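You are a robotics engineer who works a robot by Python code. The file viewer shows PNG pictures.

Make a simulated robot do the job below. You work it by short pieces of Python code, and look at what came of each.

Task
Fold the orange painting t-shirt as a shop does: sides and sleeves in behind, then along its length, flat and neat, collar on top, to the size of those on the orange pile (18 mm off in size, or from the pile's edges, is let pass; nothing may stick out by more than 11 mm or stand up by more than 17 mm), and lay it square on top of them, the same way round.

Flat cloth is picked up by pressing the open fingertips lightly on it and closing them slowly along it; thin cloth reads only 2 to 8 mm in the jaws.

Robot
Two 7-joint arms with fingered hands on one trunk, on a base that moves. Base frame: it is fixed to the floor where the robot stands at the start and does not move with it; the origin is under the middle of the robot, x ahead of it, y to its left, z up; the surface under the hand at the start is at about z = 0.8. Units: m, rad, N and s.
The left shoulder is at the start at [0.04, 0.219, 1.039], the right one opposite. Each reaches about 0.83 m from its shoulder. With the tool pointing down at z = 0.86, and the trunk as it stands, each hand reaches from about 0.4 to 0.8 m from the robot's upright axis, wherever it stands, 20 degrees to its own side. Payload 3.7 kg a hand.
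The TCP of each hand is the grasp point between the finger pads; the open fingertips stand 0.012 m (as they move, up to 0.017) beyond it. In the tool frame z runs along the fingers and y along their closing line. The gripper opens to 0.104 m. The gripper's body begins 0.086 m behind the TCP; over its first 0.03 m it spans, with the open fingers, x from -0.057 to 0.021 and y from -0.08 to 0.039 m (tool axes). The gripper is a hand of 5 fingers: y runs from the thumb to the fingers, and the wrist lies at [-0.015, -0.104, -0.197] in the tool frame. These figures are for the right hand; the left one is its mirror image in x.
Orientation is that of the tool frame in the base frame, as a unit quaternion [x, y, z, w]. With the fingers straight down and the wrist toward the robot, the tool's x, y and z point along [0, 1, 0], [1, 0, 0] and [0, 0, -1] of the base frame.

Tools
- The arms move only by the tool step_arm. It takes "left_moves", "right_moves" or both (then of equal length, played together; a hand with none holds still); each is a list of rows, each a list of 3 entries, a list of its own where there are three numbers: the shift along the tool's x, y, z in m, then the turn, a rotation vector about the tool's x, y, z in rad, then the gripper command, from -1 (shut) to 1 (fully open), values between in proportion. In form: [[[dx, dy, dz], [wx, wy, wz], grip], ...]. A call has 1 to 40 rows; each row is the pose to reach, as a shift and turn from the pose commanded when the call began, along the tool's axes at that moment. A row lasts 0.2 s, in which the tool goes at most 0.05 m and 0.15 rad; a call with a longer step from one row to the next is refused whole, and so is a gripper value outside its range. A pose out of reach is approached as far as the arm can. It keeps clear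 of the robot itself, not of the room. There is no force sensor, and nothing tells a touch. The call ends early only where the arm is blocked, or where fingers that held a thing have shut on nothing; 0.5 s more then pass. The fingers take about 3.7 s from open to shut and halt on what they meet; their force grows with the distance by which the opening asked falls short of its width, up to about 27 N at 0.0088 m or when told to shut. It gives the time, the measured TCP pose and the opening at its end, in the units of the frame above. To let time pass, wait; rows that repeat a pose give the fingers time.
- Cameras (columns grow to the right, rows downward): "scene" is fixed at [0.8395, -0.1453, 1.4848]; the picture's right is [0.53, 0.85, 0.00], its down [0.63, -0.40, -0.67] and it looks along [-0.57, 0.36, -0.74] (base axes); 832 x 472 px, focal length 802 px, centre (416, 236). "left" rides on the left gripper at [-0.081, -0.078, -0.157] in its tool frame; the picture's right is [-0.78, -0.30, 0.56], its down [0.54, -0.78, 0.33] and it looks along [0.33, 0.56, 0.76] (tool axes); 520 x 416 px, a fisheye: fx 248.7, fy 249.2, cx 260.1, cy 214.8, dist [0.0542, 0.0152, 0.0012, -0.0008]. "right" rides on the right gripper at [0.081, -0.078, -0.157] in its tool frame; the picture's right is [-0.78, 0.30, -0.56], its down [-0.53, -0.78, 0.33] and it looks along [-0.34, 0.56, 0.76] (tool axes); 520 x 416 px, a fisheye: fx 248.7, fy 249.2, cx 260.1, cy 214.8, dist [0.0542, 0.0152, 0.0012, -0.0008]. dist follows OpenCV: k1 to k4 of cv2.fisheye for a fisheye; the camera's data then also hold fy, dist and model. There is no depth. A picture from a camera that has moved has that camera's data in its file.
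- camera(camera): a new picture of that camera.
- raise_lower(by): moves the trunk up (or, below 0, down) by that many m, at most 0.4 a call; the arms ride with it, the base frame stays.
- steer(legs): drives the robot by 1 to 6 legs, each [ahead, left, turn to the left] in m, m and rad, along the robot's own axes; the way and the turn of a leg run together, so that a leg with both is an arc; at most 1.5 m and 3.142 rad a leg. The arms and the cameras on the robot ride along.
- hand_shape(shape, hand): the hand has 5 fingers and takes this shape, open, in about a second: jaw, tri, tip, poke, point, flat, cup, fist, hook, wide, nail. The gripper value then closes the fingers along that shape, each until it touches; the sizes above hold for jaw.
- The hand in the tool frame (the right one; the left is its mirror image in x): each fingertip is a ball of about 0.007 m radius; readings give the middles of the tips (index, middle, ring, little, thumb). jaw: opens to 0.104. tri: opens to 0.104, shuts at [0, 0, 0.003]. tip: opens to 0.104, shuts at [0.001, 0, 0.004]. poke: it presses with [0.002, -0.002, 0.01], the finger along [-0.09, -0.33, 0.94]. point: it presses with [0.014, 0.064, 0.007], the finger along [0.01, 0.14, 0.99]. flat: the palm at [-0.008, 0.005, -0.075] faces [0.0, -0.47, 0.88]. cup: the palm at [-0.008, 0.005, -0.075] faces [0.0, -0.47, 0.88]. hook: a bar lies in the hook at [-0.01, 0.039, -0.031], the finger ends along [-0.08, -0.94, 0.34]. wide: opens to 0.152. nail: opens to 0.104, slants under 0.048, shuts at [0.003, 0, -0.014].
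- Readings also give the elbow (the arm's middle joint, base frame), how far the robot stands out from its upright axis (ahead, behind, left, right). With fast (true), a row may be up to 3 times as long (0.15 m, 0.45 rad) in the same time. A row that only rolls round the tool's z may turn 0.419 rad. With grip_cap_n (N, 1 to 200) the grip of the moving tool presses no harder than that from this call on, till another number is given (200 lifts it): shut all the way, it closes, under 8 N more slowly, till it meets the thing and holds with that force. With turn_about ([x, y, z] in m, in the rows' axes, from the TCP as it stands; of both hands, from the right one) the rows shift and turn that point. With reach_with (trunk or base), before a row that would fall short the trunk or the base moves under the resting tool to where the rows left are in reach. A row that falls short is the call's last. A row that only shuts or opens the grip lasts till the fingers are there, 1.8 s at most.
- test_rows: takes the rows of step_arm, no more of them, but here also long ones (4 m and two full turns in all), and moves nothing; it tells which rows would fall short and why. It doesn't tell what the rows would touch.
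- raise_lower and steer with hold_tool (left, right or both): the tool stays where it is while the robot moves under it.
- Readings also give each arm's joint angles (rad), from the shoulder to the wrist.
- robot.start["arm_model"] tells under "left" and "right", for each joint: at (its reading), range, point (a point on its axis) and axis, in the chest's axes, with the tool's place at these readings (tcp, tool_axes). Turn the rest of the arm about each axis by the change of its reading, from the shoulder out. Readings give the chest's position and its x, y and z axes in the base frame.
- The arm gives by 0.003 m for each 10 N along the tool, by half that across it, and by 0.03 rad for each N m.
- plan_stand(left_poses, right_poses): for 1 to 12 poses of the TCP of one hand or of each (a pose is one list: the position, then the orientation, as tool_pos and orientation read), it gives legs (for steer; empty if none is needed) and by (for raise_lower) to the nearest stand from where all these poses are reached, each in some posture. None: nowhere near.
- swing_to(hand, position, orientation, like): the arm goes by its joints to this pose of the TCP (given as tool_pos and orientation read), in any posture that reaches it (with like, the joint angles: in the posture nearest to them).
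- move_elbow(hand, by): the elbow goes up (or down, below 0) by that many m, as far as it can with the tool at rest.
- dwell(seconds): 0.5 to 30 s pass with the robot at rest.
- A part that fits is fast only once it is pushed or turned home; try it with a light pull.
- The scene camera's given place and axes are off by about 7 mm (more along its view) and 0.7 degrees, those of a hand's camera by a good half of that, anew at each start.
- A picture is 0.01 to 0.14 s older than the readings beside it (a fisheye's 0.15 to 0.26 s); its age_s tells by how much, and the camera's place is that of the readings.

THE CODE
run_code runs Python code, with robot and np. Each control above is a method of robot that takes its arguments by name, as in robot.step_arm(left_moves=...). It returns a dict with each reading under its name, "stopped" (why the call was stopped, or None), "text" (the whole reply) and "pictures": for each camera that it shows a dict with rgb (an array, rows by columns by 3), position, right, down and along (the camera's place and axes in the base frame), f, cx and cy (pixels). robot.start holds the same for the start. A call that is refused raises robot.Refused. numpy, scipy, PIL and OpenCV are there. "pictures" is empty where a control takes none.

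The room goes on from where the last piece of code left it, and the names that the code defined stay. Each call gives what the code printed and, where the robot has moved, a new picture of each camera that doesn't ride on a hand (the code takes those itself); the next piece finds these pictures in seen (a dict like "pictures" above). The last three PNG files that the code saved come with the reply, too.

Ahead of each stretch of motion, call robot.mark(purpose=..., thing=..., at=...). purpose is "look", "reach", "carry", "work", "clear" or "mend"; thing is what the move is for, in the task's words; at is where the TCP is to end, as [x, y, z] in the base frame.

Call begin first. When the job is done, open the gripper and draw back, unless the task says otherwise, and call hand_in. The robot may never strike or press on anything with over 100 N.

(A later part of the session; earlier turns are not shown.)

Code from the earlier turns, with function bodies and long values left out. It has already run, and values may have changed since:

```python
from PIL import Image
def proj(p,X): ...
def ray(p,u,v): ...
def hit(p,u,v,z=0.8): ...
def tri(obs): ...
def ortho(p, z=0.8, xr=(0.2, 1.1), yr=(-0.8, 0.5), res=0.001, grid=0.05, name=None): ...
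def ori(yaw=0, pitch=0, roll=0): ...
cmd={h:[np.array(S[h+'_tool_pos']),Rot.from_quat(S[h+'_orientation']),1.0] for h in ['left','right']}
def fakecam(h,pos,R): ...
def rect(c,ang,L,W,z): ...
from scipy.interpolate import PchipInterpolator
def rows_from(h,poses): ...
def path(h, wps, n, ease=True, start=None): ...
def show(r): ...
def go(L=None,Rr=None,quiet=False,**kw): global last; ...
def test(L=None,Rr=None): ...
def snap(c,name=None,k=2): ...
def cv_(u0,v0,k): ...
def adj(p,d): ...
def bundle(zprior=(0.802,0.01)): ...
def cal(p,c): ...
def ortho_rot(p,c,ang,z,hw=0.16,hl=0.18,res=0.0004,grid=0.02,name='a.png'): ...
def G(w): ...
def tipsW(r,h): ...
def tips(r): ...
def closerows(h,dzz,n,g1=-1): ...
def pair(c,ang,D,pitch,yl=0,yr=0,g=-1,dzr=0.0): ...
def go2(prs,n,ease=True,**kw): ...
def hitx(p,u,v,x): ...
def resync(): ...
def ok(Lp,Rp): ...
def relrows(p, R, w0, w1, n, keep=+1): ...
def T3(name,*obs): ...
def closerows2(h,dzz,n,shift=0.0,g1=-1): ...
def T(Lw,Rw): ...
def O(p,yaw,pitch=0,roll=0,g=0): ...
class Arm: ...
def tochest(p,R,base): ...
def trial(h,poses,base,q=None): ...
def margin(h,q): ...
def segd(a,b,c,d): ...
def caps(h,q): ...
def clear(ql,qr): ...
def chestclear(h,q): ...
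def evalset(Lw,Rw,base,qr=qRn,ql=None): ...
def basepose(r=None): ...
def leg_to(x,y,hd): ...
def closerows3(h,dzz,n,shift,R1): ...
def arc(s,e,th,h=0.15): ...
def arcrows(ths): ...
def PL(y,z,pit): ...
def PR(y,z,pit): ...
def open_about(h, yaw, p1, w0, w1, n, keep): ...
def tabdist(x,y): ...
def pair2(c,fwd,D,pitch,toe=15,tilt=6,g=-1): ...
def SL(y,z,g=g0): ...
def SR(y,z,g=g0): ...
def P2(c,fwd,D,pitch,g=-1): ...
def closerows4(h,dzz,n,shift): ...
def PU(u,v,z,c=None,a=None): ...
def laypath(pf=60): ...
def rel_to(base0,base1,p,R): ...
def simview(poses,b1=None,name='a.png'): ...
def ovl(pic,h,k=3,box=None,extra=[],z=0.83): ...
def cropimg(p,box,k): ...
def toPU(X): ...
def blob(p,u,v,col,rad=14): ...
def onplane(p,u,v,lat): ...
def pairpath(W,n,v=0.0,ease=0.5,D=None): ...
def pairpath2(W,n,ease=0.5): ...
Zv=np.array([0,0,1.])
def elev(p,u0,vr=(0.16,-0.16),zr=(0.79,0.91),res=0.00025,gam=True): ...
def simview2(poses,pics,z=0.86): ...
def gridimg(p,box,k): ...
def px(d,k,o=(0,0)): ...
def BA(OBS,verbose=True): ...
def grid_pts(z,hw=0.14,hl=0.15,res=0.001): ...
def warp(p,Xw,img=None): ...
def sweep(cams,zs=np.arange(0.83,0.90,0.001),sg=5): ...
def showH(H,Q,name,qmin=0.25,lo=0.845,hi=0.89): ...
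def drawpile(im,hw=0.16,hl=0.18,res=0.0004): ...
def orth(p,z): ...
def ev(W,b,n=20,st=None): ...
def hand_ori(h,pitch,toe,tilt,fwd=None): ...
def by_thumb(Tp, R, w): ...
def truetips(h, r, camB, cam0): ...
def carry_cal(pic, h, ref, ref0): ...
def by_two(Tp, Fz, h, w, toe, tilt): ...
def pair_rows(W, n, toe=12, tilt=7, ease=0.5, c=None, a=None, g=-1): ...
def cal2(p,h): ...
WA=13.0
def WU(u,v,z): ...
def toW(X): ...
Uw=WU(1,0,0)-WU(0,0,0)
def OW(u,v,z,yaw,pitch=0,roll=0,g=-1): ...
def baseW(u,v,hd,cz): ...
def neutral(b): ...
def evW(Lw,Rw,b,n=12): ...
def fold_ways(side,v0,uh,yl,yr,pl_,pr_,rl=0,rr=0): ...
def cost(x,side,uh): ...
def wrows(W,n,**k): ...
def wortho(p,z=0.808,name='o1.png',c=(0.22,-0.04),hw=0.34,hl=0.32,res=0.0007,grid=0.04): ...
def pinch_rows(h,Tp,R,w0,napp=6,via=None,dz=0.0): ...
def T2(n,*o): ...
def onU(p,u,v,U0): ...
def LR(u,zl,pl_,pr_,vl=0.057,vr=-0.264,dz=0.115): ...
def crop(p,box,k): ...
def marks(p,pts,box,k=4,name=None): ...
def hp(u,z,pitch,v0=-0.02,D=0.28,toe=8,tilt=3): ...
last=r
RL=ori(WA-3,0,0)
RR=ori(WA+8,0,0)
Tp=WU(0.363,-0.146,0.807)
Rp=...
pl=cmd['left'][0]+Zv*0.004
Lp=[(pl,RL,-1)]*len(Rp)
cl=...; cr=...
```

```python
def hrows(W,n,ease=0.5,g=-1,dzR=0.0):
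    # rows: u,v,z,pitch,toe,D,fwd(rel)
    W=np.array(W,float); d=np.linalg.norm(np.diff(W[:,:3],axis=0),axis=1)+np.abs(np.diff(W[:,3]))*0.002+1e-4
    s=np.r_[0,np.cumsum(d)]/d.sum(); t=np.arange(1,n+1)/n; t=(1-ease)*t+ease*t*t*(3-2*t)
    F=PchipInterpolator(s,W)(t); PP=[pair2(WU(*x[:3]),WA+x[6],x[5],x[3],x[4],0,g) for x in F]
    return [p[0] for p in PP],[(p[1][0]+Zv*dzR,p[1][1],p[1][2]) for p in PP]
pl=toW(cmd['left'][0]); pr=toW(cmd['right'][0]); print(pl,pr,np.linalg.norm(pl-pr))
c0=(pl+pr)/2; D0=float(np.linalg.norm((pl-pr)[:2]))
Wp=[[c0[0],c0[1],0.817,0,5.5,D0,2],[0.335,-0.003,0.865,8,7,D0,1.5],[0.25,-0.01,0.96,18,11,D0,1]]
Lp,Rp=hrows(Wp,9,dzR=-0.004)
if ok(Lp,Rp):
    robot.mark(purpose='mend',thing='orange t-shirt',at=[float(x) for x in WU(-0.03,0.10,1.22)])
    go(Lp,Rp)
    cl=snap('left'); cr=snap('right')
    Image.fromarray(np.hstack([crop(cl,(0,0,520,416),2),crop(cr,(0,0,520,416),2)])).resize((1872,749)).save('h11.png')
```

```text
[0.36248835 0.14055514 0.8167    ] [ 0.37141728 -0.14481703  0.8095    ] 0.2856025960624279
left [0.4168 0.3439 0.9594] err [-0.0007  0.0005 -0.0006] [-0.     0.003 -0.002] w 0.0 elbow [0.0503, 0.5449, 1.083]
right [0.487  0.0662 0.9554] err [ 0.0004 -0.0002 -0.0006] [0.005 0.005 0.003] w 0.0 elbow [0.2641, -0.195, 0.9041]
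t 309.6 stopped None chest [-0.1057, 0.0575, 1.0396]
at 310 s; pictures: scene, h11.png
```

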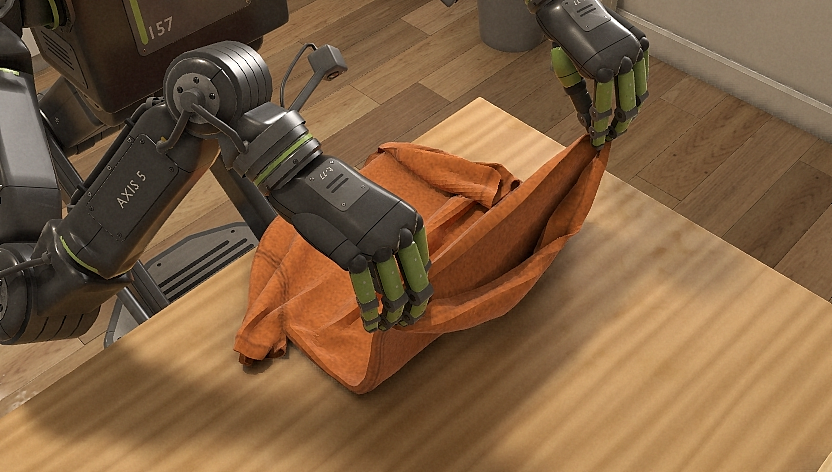

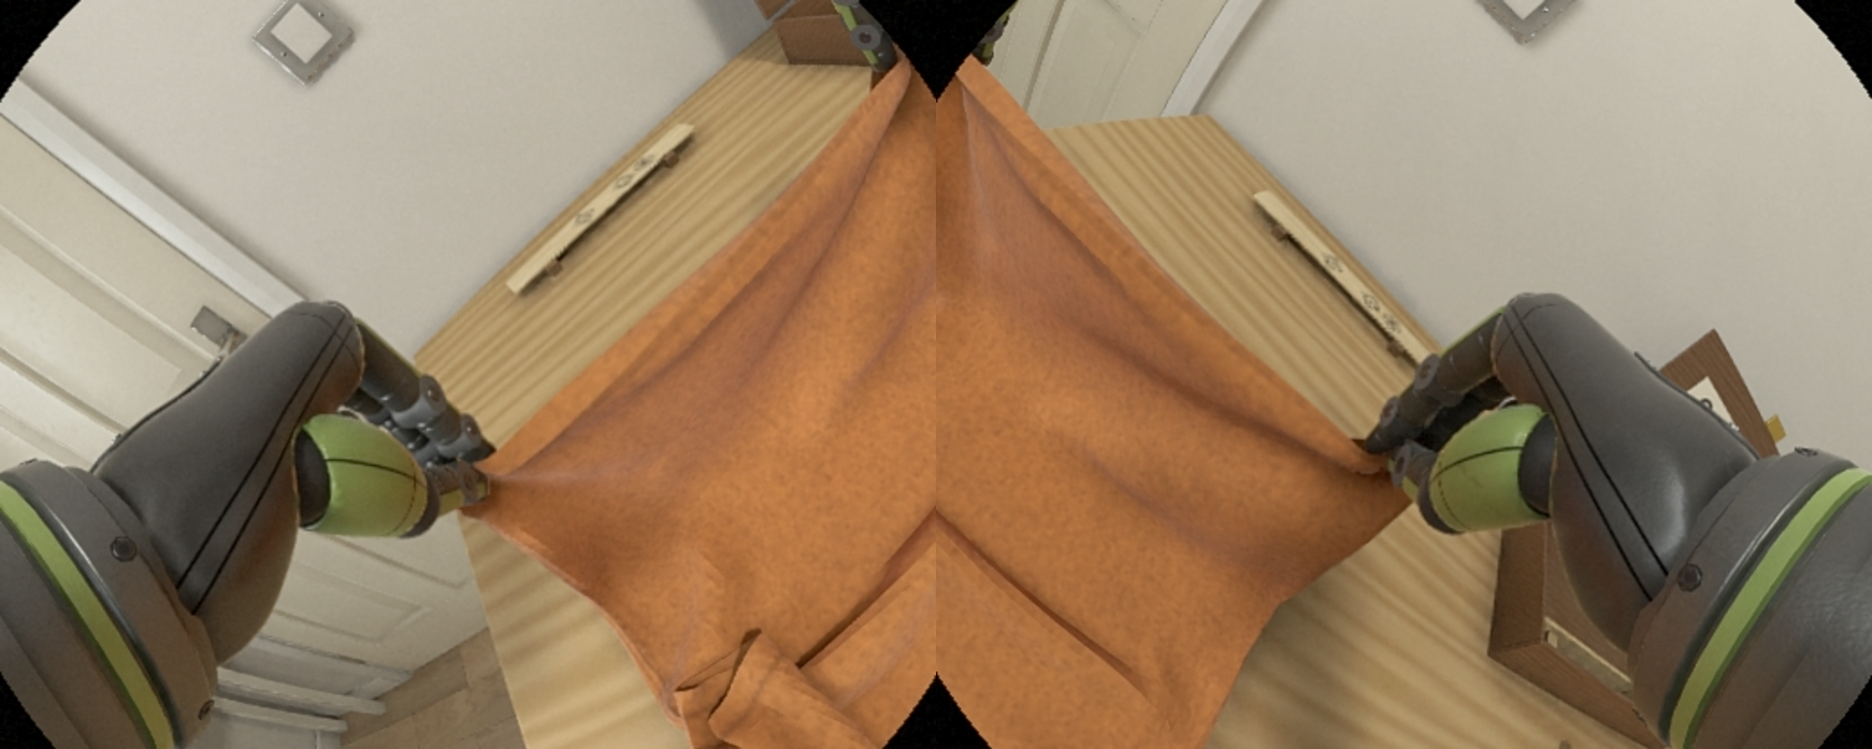

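```python
Wp=[[0.25,-0.01,0.96,18,11,D0,1],[0.11,-0.028,1.09,25,15,D0,0.5],[-0.03,-0.048,1.22,30,22,D0+0.002,0]]
Lp,Rp=hrows(Wp,14,dzR=-0.004)
if ok(Lp,Rp):
    go(Lp,Rp)
    cl=snap('left'); cr=snap('right'); cs=snap('scene')
    Image.fromarray(np.hstack([crop(cl,(0,0,520,416),2),crop(cr,(0,0,520,416),2)])).resize((1872,749)).save('h12.png')
    Image.fromarray(crop(cs,(100,0,600,330),3)).save('s12.png')
```

```text
left [0.1543 0.2441 1.2189] err [-0.0012 -0.0009 -0.0011] [-0.003  0.004  0.003] w 0.0 elbow [-0.0369, 0.524, 1.225]
right [ 0.2196 -0.036   1.2163] err [-0.0005 -0.0008  0.0003] [ 0.    -0.001  0.004] w 0.0 elbow [0.178, -0.3469, 1.189]
t 313.9 stopped None chest [-0.1077, 0.0564, 1.0392]
at 315 s; pictures: scene, h12.png, s12.png
```

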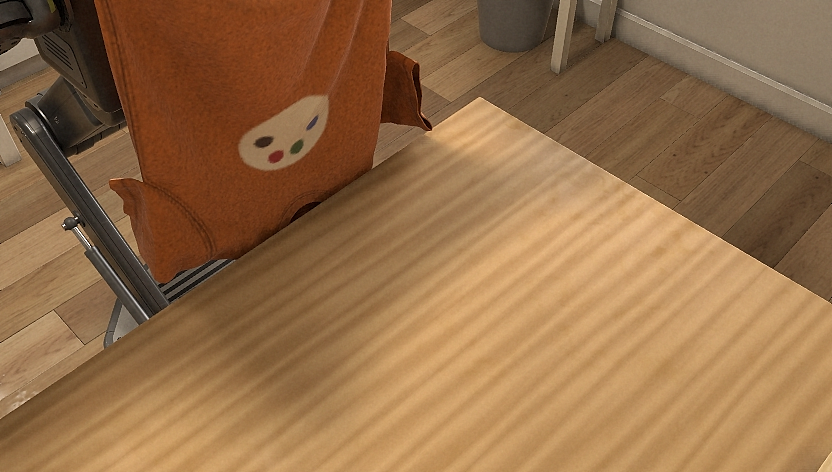

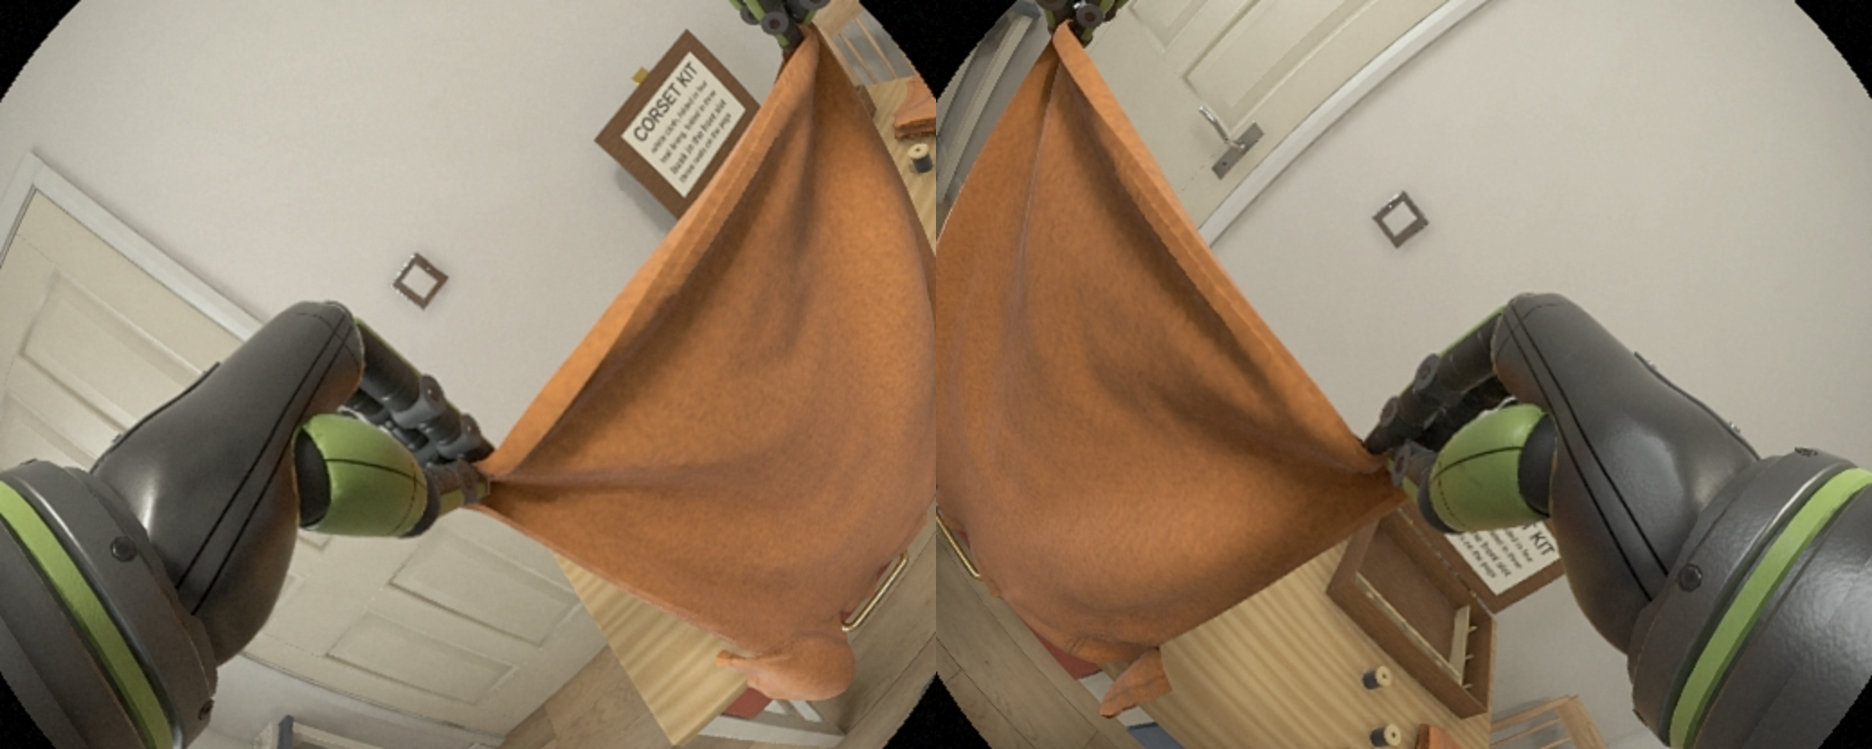

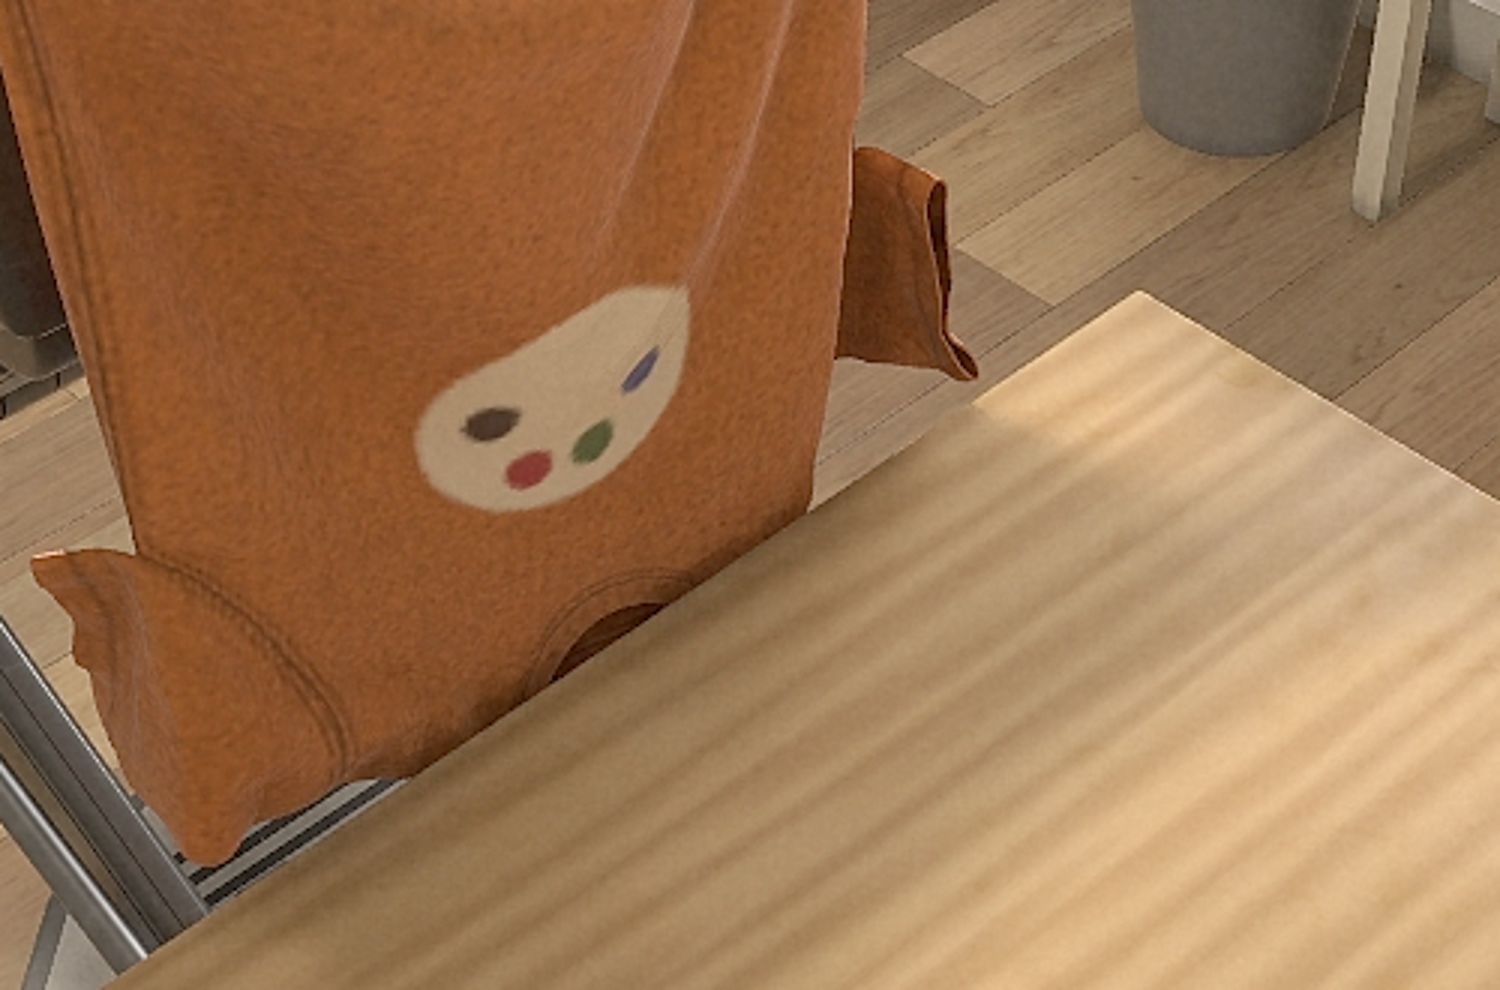

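```python
CS=cal(cs,'scene'); CL=cal(cl,'left'); CR=cal(cr,'right')
Image.fromarray(np.hstack([crop(cl,(370,300,520,416),6),crop(cr,(0,300,150,416),6)])).save('h13.png')
for a_ in [(413.3,60),(425,125)]:
    for b_ in [(399,365),(415.5,379.4)]:
        T2(str(a_)+str(b_),(CS,*a_),(CL,*b_))
for a_ in [(111,186),(169,288)]:
    for b_ in [((1105-936)/1.8,712/1.8),((1160-936)/1.8,648/1.8),((1170-936)/1.8,690/1.8)]:
        T2(str(a_)+str(np.round(b_)),(CS,*a_),(CR,*b_))
```

```text
(413.3, 60)(399, 365) [-0.016  0.135  0.914] [0.002 0.002]
(413.3, 60)(415.5, 379.4) [-0.038  0.143  0.893] [0.012 0.012]
(425, 125)(399, 365) [0.013 0.141 0.834] [0.01 0.01]
(425, 125)(415.5, 379.4) [-0.012  0.152  0.805] [0.002 0.002]
(111, 186)[ 94. 396.] [-0.085 -0.234  0.913] [0.002 0.002]
(111, 186)[124. 360.] [-0.035 -0.237  0.954] [0.014 0.014]
(111, 186)[130. 383.] [-0.047 -0.25   0.949] [0.002 0.002]
(169, 288)[ 94. 396.] [-0.042 -0.245  0.787] [0.015 0.015]
(169, 288)[124. 360.] [ 0.019 -0.248  0.85 ] [0.002 0.002]
(169, 288)[130. 383.] [ 0.004 -0.265  0.844] [0.018 0.018]
at 315 s; pictures: h13.png
```

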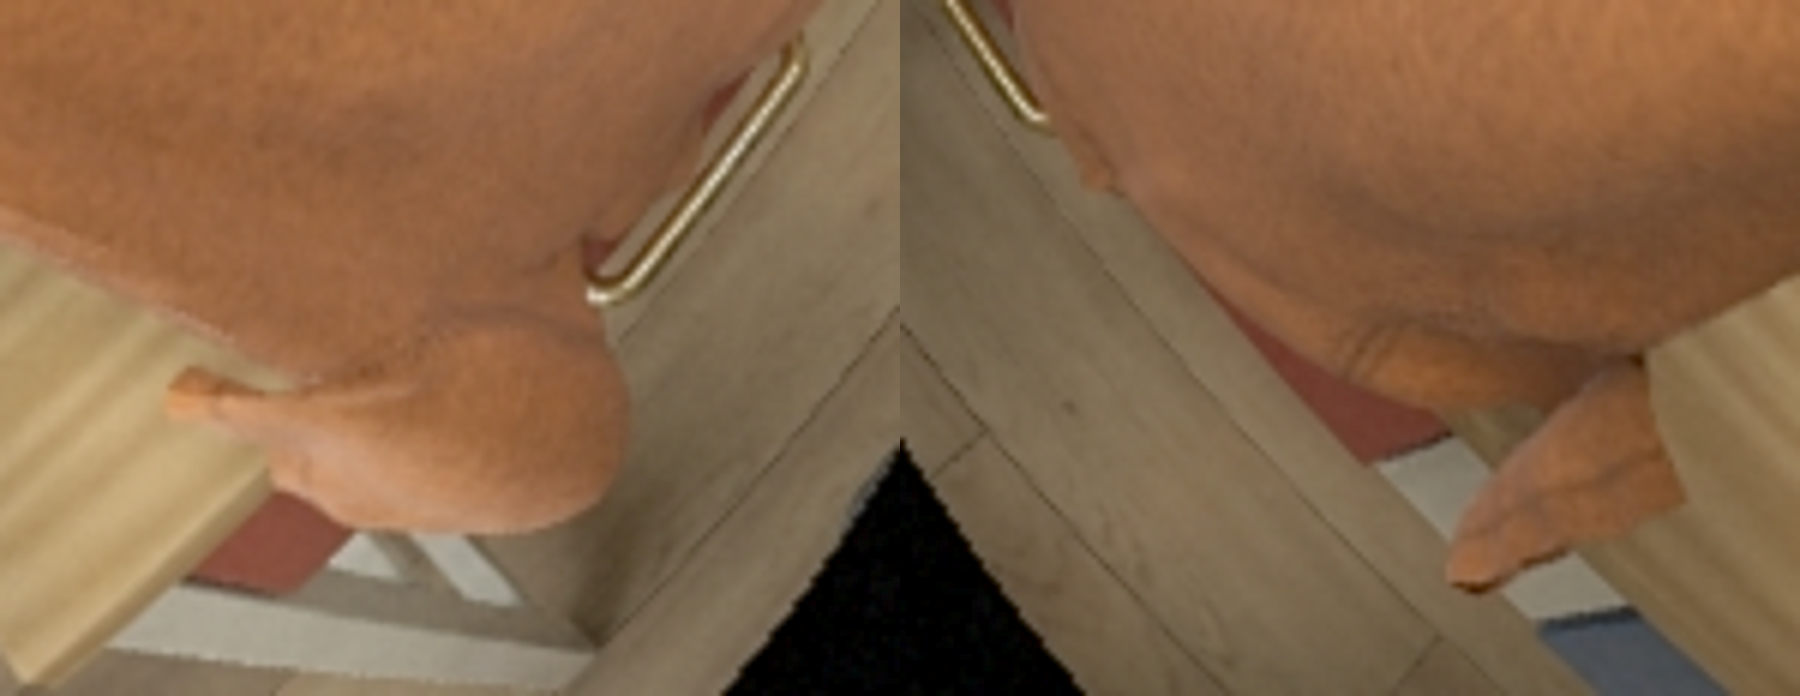

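```python
Wp=[[-0.03,-0.048,1.22,30,22,D0+0.002,0],[0.005,-0.05,1.17,28,19,D0+0.002,0],[0.12,-0.05,1.105,25,14,D0+0.002,0],[0.25,-0.05,1.02,20,10,D0+0.002,0]]
Lp,Rp=hrows(Wp,16,dzR=-0.004)
if ok(Lp,Rp):
    robot.mark(purpose='mend',thing='orange t-shirt',at=[float(x) for x in WU(0.43,0.093,0.817)])
    go(Lp,Rp)
    cl=snap('left'); cr=snap('right'); cs=snap('scene')
    Image.fromarray(np.hstack([crop(cl,(0,0,520,416),2),crop(cr,(0,0,520,416),2)])).resize((1872,749)).save('h14.png')
    Image.fromarray(crop(cs,(100,0,700,440),2)).save('s14.png')
```

```text
left [0.4284 0.3059 1.0196] err [-0.0003 -0.0001 -0.0004] [-0.008  0.003  0.004] w 0.0 elbow [0.0752, 0.5211, 1.112]
right [0.4938 0.0257 1.0158] err [ 0.0004 -0.0002 -0.0002] [-0.001  0.002  0.001] w 0.0 elbow [0.254, -0.3071, 1.0723]
t 321.2 stopped None chest [-0.1055, 0.0566, 1.0389]
at 322 s; pictures: scene, h14.png, s14.png
```

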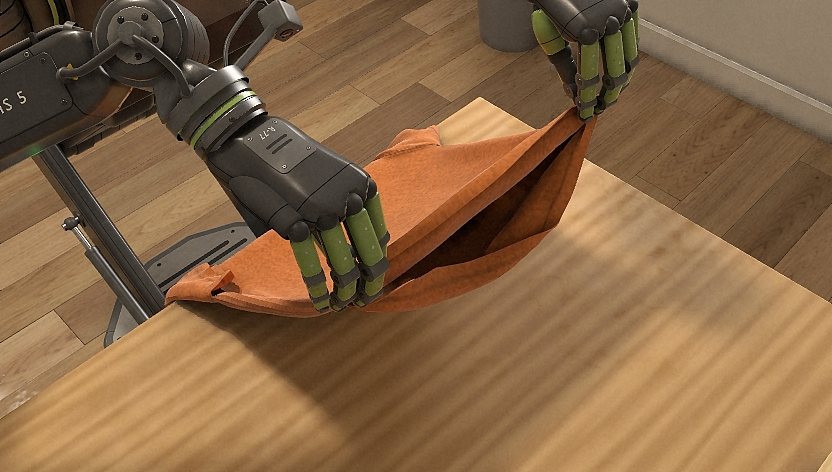

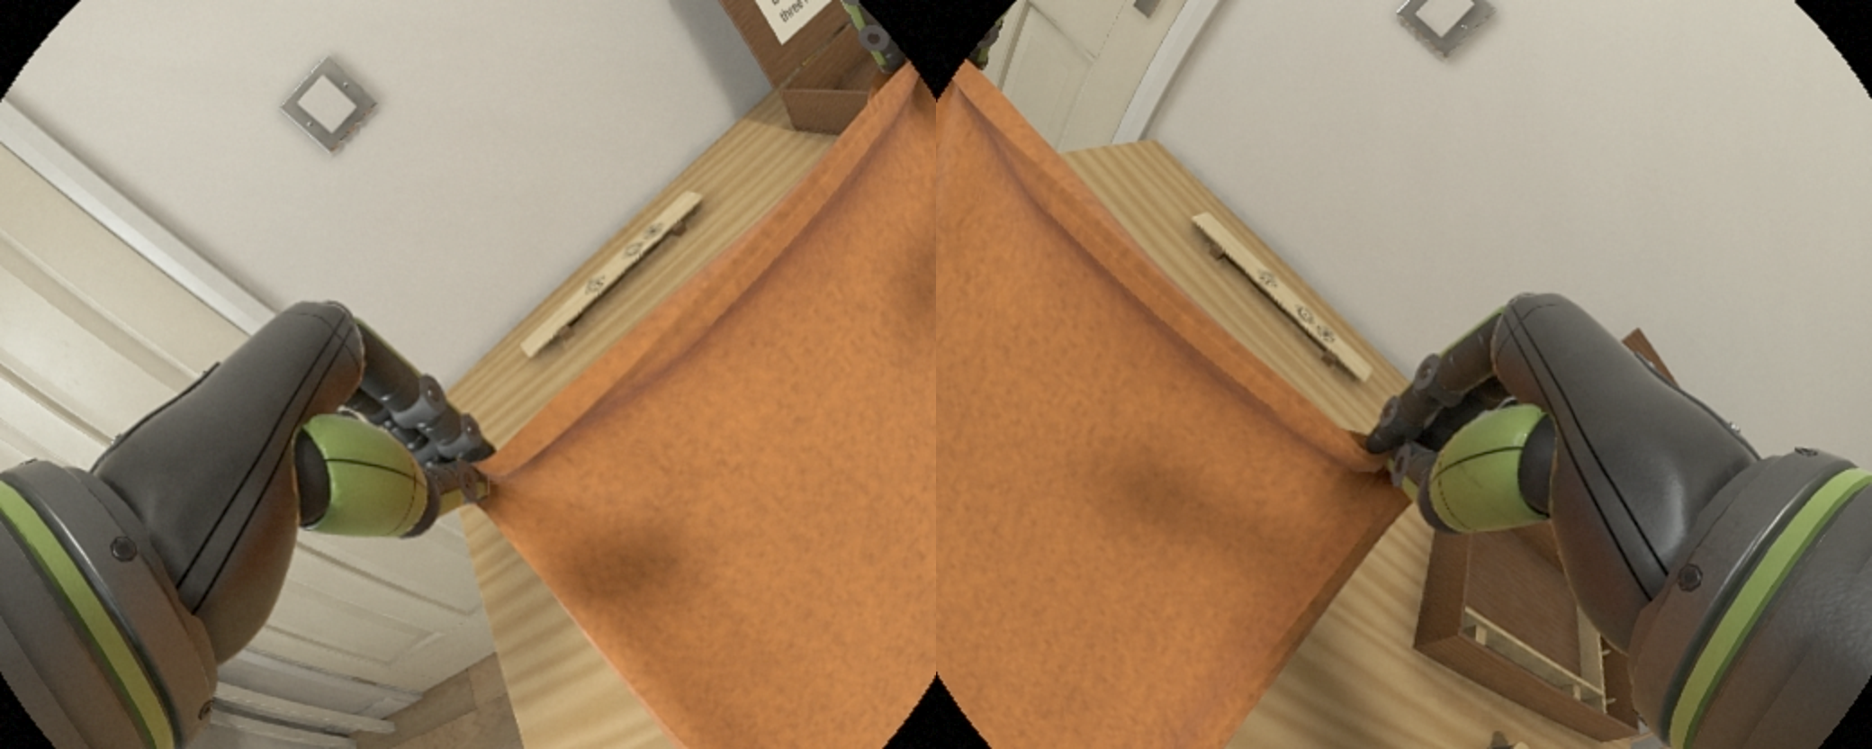

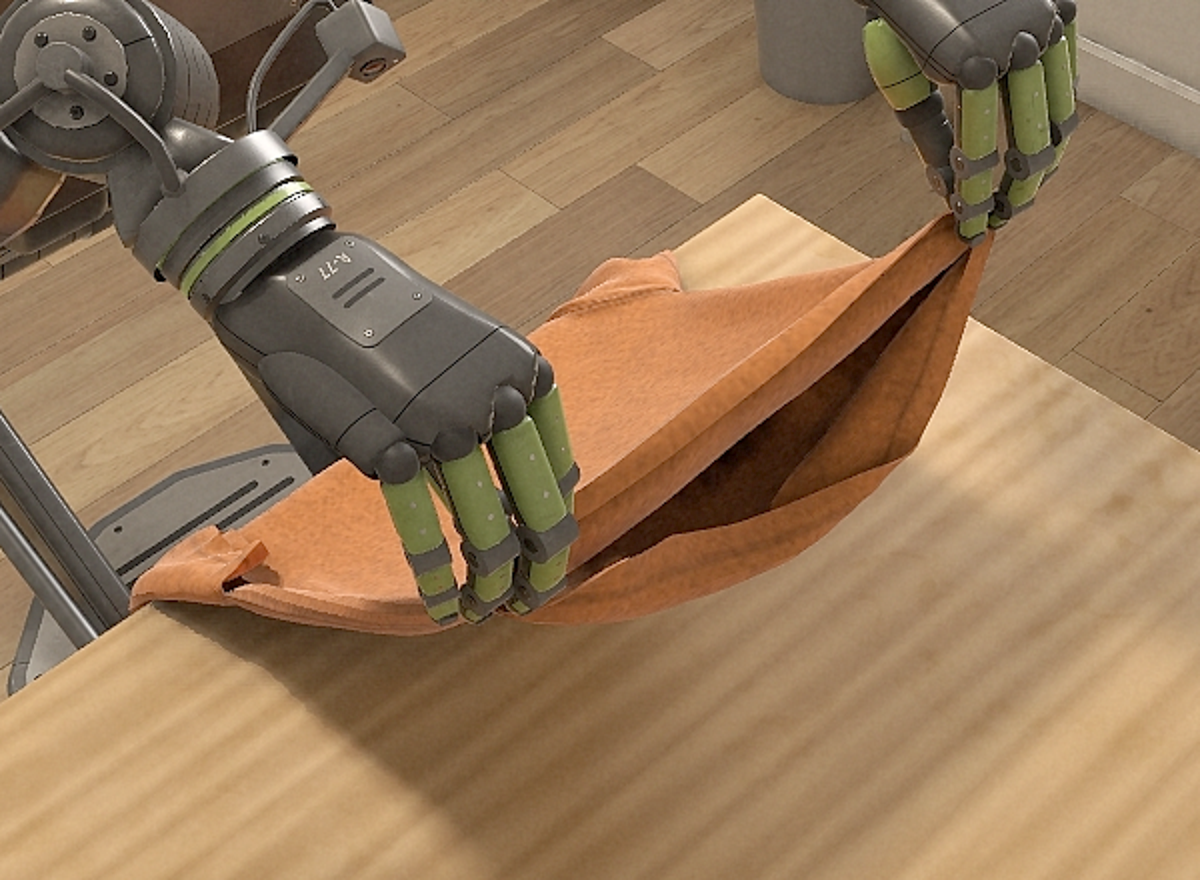

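```python
Image.fromarray(np.hstack([crop(cs,(150,235,270,335),8),crop(cs,(355,100,475,200),8)])).save('s15.png')
CS=cal(cs,'scene')
for n,(x,y) in dict(Rtip=(233,277),Rout=(165,300),Rarm=(213,293),Larm=(440,145),Lcuff=(435,126),Larch=(408,129)).items():
    print(n,[toW(hit(CS,x,y,z)).round(3) for z in (0.805,0.83,0.85)])
```

```text
Rtip [array([ 0.017, -0.18 ,  0.805]), array([ 0.037, -0.189,  0.83 ]), array([ 0.053, -0.197,  0.85 ])]
Rout [array([-0.009, -0.25 ,  0.805]), array([ 0.012, -0.257,  0.83 ]), array([ 0.028, -0.262,  0.85 ])]
Rarm [array([ 0.02 , -0.208,  0.805]), array([ 0.04 , -0.217,  0.83 ]), array([ 0.055, -0.223,  0.85 ])]
Larm [array([0.03 , 0.139, 0.805]), array([0.049, 0.117, 0.83 ]), array([0.064, 0.101, 0.85 ])]
Lcuff [array([-0.001,  0.161,  0.805]), array([0.019, 0.139, 0.83 ]), array([0.036, 0.122, 0.85 ])]
Larch [array([-0.022,  0.132,  0.805]), array([-0.001,  0.111,  0.83 ]), array([0.016, 0.095, 0.85 ])]
at 322 s; pictures: s15.png
```

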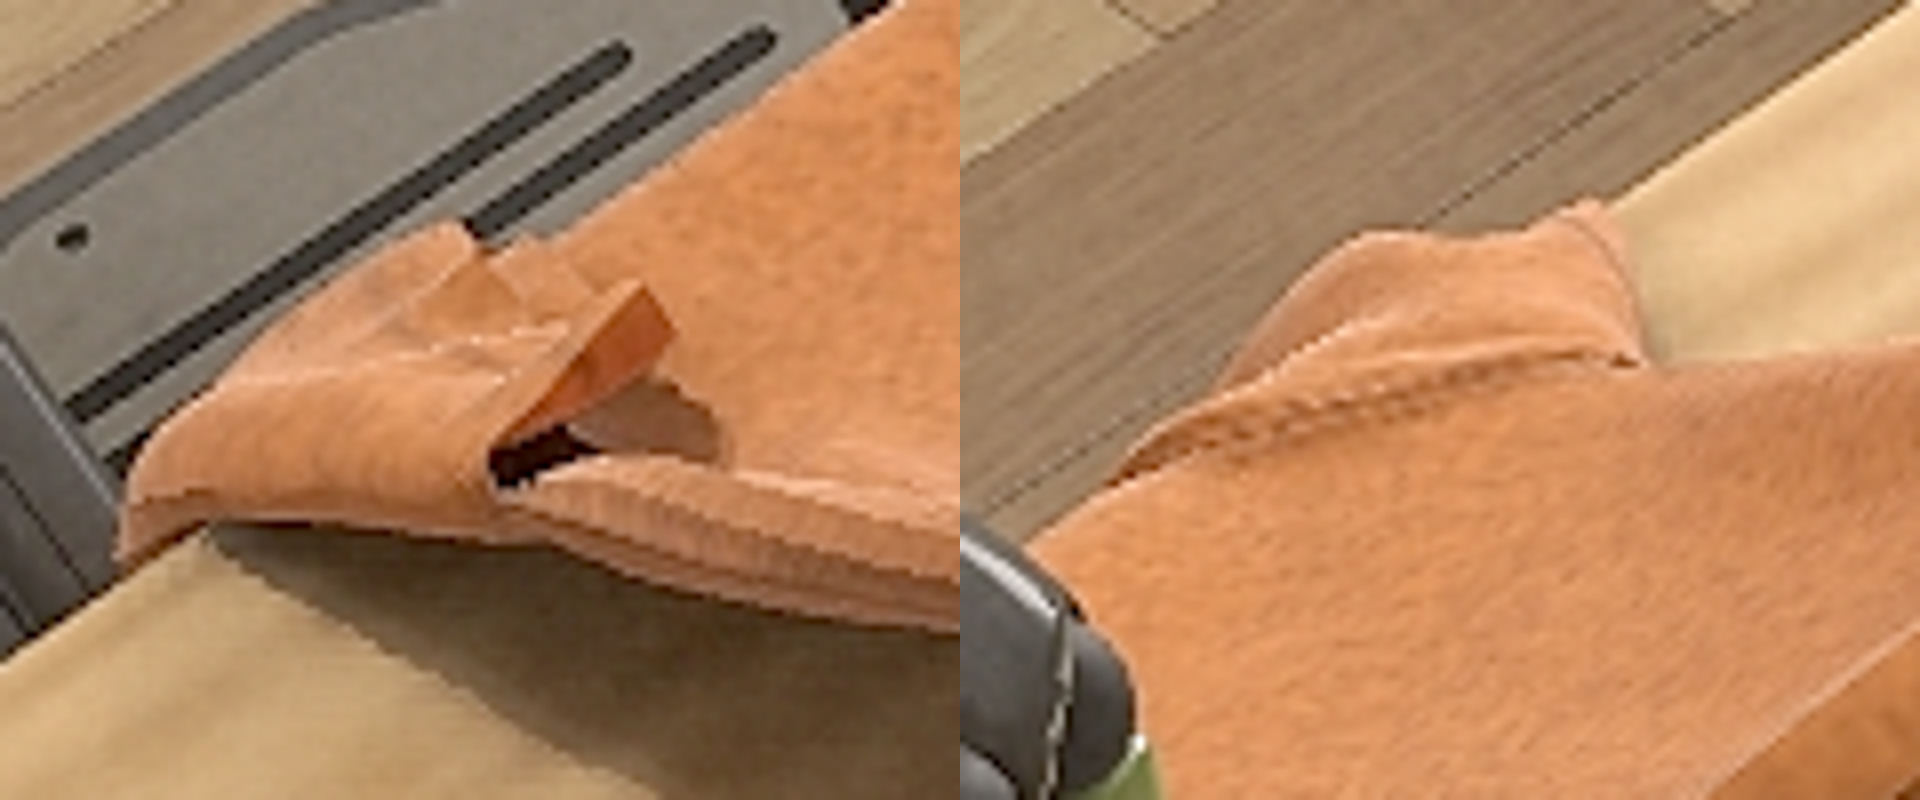

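```python
Wp=[[0.25,-0.05,1.02,20,10,D0+0.002,0],[0.34,-0.05,0.975,17,8,D0+0.002,0],[0.405,-0.05,0.92,14,6,D0+0.002,0]]
Lp,Rp=hrows(Wp,8,dzR=-0.004)
if ok(Lp,Rp):
    go(Lp,Rp)
    cl=snap('left'); cr=snap('right'); cs=snap('scene')
    Image.fromarray(crop(cs,(100,40,832,472),2)).save('s16.png')
```

```text
left [0.58   0.3411 0.9194] err [ 0.0002  0.0002 -0.0006] [-0.003 -0.001 -0.002] w 0.0 elbow [0.155, 0.4402, 1.0658]
right [0.6448 0.0613 0.9159] err [ 0.0004  0.0006 -0.0001] [0.001 0.004 0.002] w 0.0 elbow [0.294, -0.199, 1.0391]
t 323.6 stopped None chest [-0.1041, 0.0571, 1.0392]
at 324 s; pictures: scene, s16.png
```

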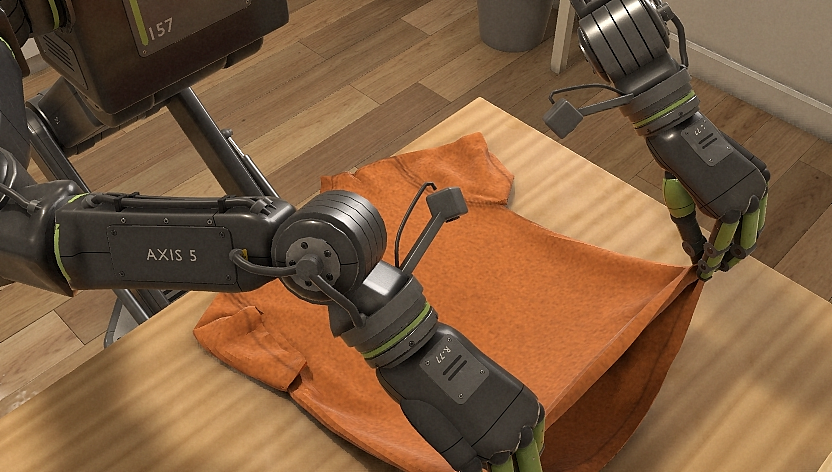

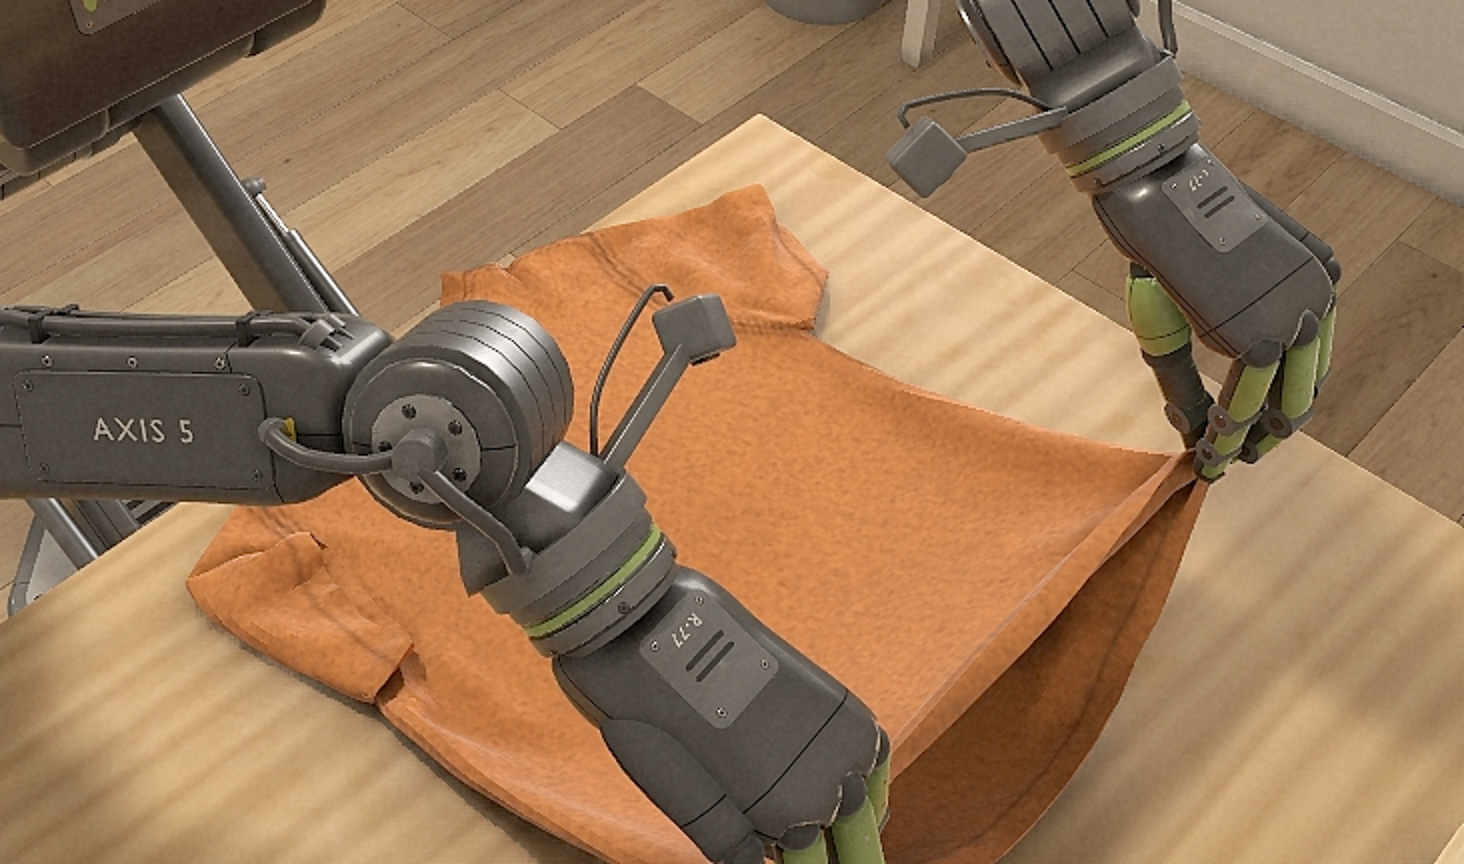

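```python
CS=cal(cs,'scene'); wortho(CS,0.807,'o16.png',c=(0.2,-0.05));
```

```text
at 324 s; pictures: o16.png
```

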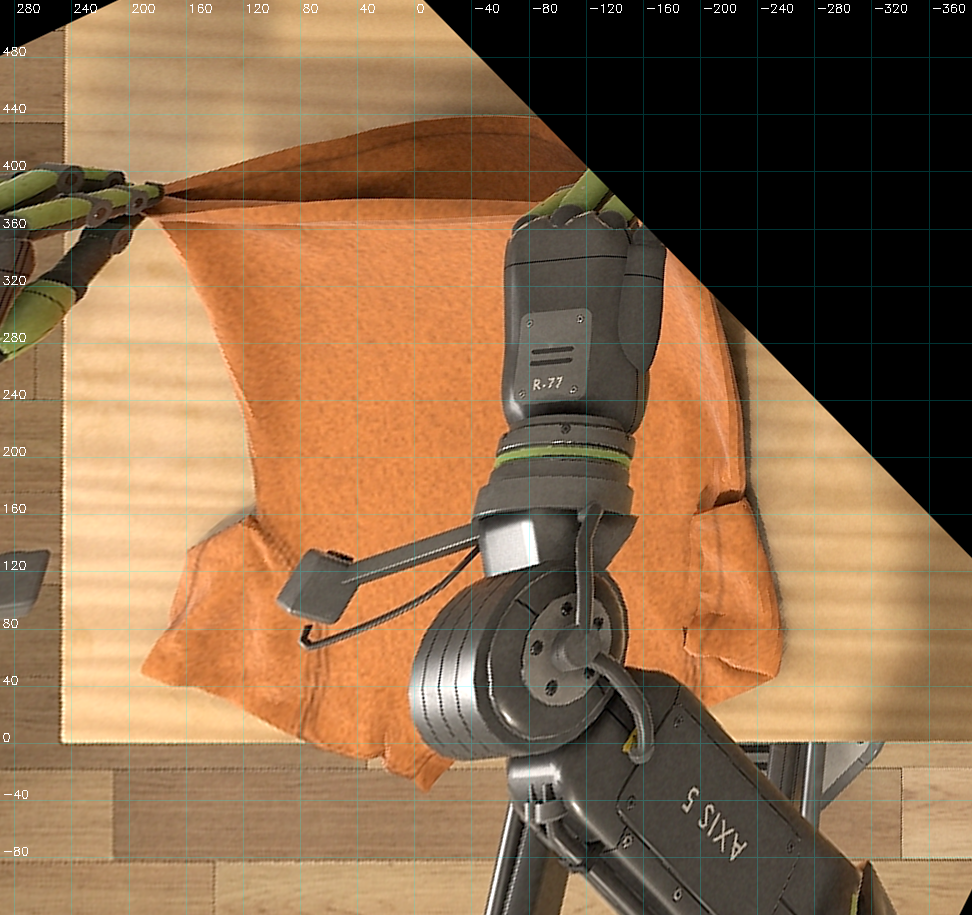

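```python
Wp=[[0.405,-0.05,0.92,14,6,D0+0.002,0],[0.432,-0.05,0.868,11,5.5,D0+0.002,0],[0.446,-0.05,0.824,8,5.5,D0+0.002,0]]
Lp,Rp=hrows(Wp,6,dzR=-0.004)
Lp+=relrows(Lp[-1][0],Lp[-1][1],0.0,0.036,4,keep=-1); Rp+=relrows(Rp[-1][0],Rp[-1][1],0.0,0.036,4,keep=-1)
Lp+=path('left',[OW(0.455,0.094,0.868,-5,10,0,G(0.042)),OW(0.30,0.12,0.96,-14,12,0,G(0.042))],9,start=Lp[-1])
Rp+=path('right',[OW(0.455,-0.194,0.866,5,10,0,G(0.042)),OW(0.24,-0.33,0.96,25,10,0,G(0.042))],9,start=Rp[-1])
if ok(Lp,Rp):
    go(Lp,Rp)
    cl=snap('left'); cr=snap('right'); cs=snap('scene')
    Image.fromarray(crop(cs,(100,40,832,472),2)).save('s17.png')
    Image.fromarray(np.hstack([crop(cl,(0,0,520,416),2),crop(cr,(0,0,520,416),2)])).resize((1872,749)).save('h17.png')
```

```text
left hand would fall short: row 8, 9, 10, 11 (row 8: the arm is stretched; short by 0.007 m and 0.0 rad; another posture of the arm reaches the last pose; with reach_with the robot looks for a place from which the rows are in reach)
right hand would fall short: row 8, 9, 10, 11 (row 8: the arm is stretched; short by 0.004 m and 0.0 rad; another posture of the arm reaches the last pose; with reach_with the robot looks for a place from which the rows are in reach)
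left fingertips at the last pose, as now bent (base frame): [[0.476, 0.336, 0.956], [0.475, 0.353, 0.955], [0.472, 0.371, 0.959], [0.471, 0.386, 0.972], [0.467, 0.345, 0.956]]
right fingertips at the last pose, as now bent (base frame): [[0.514, -0.1, 0.956], [0.531, -0.112, 0.957], [0.532, -0.13, 0.96], [0.542, -0.142, 0.972], [0.519, -0.111, 0.961]]
at 324 s; pictures: scene
```

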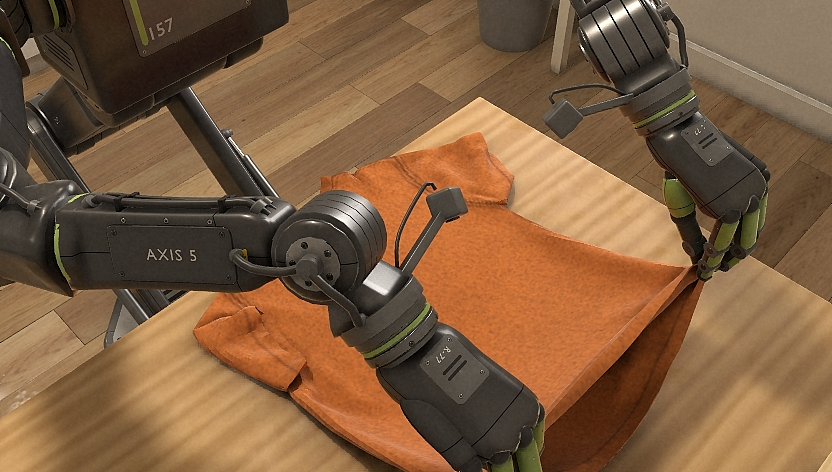

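```python
Wp=[[0.405,-0.05,0.92,14,6,D0+0.002,0],[0.432,-0.05,0.868,16,5.5,D0+0.002,0],[0.446,-0.05,0.824,18,5.5,D0+0.002,0]]
Lp,Rp=hrows(Wp,6,dzR=-0.004)
Lp+=relrows(Lp[-1][0],Lp[-1][1],0.0,0.036,4,keep=-1); Rp+=relrows(Rp[-1][0],Rp[-1][1],0.0,0.036,4,keep=-1)
Lp+=path('left',[OW(0.452,0.094,0.872,-5,18,0,G(0.042)),OW(0.30,0.14,0.96,-14,12,0,G(0.042))],9,start=Lp[-1])
Rp+=path('right',[OW(0.452,-0.194,0.870,5,18,0,G(0.042)),OW(0.22,-0.33,0.96,25,10,0,G(0.042))],9,start=Rp[-1])
if ok(Lp,Rp):
    go(Lp,Rp)
    cl=snap('left'); cr=snap('right'); cs=snap('scene')
    Image.fromarray(crop(cs,(100,40,832,472),2)).save('s17.png')
    Image.fromarray(np.hstack([crop(cl,(0,0,520,416),2),crop(cr,(0,0,520,416),2)])).resize((1872,749)).save('h17.png')
```

```text
Traceback (most recent call last):
  File "code168", line 8, in <module>
    go(Lp,Rp)
    ~~^^^^^^^
  File "code4", line 28, in go
    r=robot.step_arm(**a,**kw); last=r
Refused: row 17 steps farther than a row can; nothing moved
at 324 s; pictures: scene
```

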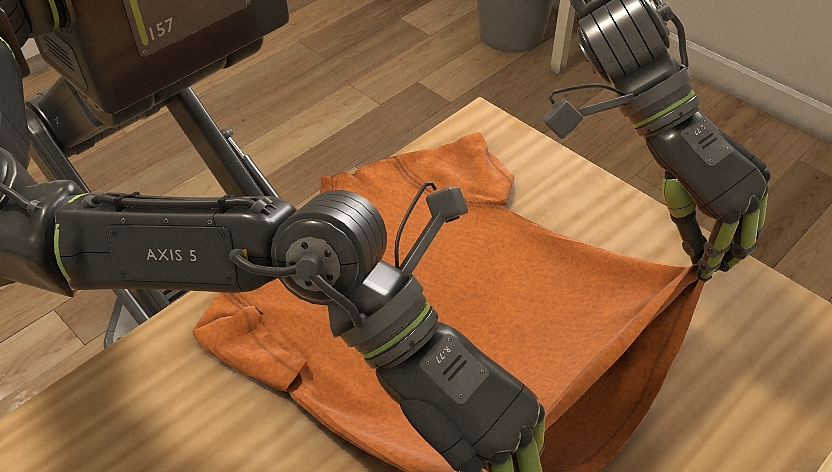

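```python
Lp=Lp[:10]; Rp=Rp[:10]
Lp+=path('left',[OW(0.452,0.094,0.872,-5,18,0,G(0.042)),OW(0.30,0.14,0.96,-14,12,0,G(0.042))],12,start=Lp[-1])
Rp+=path('right',[OW(0.452,-0.194,0.870,5,18,0,G(0.042)),OW(0.22,-0.33,0.96,25,10,0,G(0.042))],12,start=Rp[-1])
if ok(Lp,Rp):
    go(Lp,Rp)
    cl=snap('left'); cr=snap('right'); cs=snap('scene')
    Image.fromarray(crop(cs,(100,40,832,472),2)).save('s17.png')
    Image.fromarray(np.hstack([crop(cl,(0,0,520,416),2),crop(cr,(0,0,520,416),2)])).resize((1872,749)).save('h17.png')
```

```text
left [0.4668 0.3626 0.9596] err [-0.0003  0.0003 -0.0004] [-0.003  0.005 -0.003] w 0.0419 elbow [0.0739, 0.5289, 1.083]
right [ 0.4947 -0.1144  0.9596] err [-0.0001 -0.0008 -0.0004] [-0.003  0.002  0.003] w 0.0399 elbow [0.1839, -0.3918, 1.0411]
t 329.1 stopped None chest [-0.1058, 0.056, 1.0414]
at 329 s; pictures: scene, s17.png, h17.png
```

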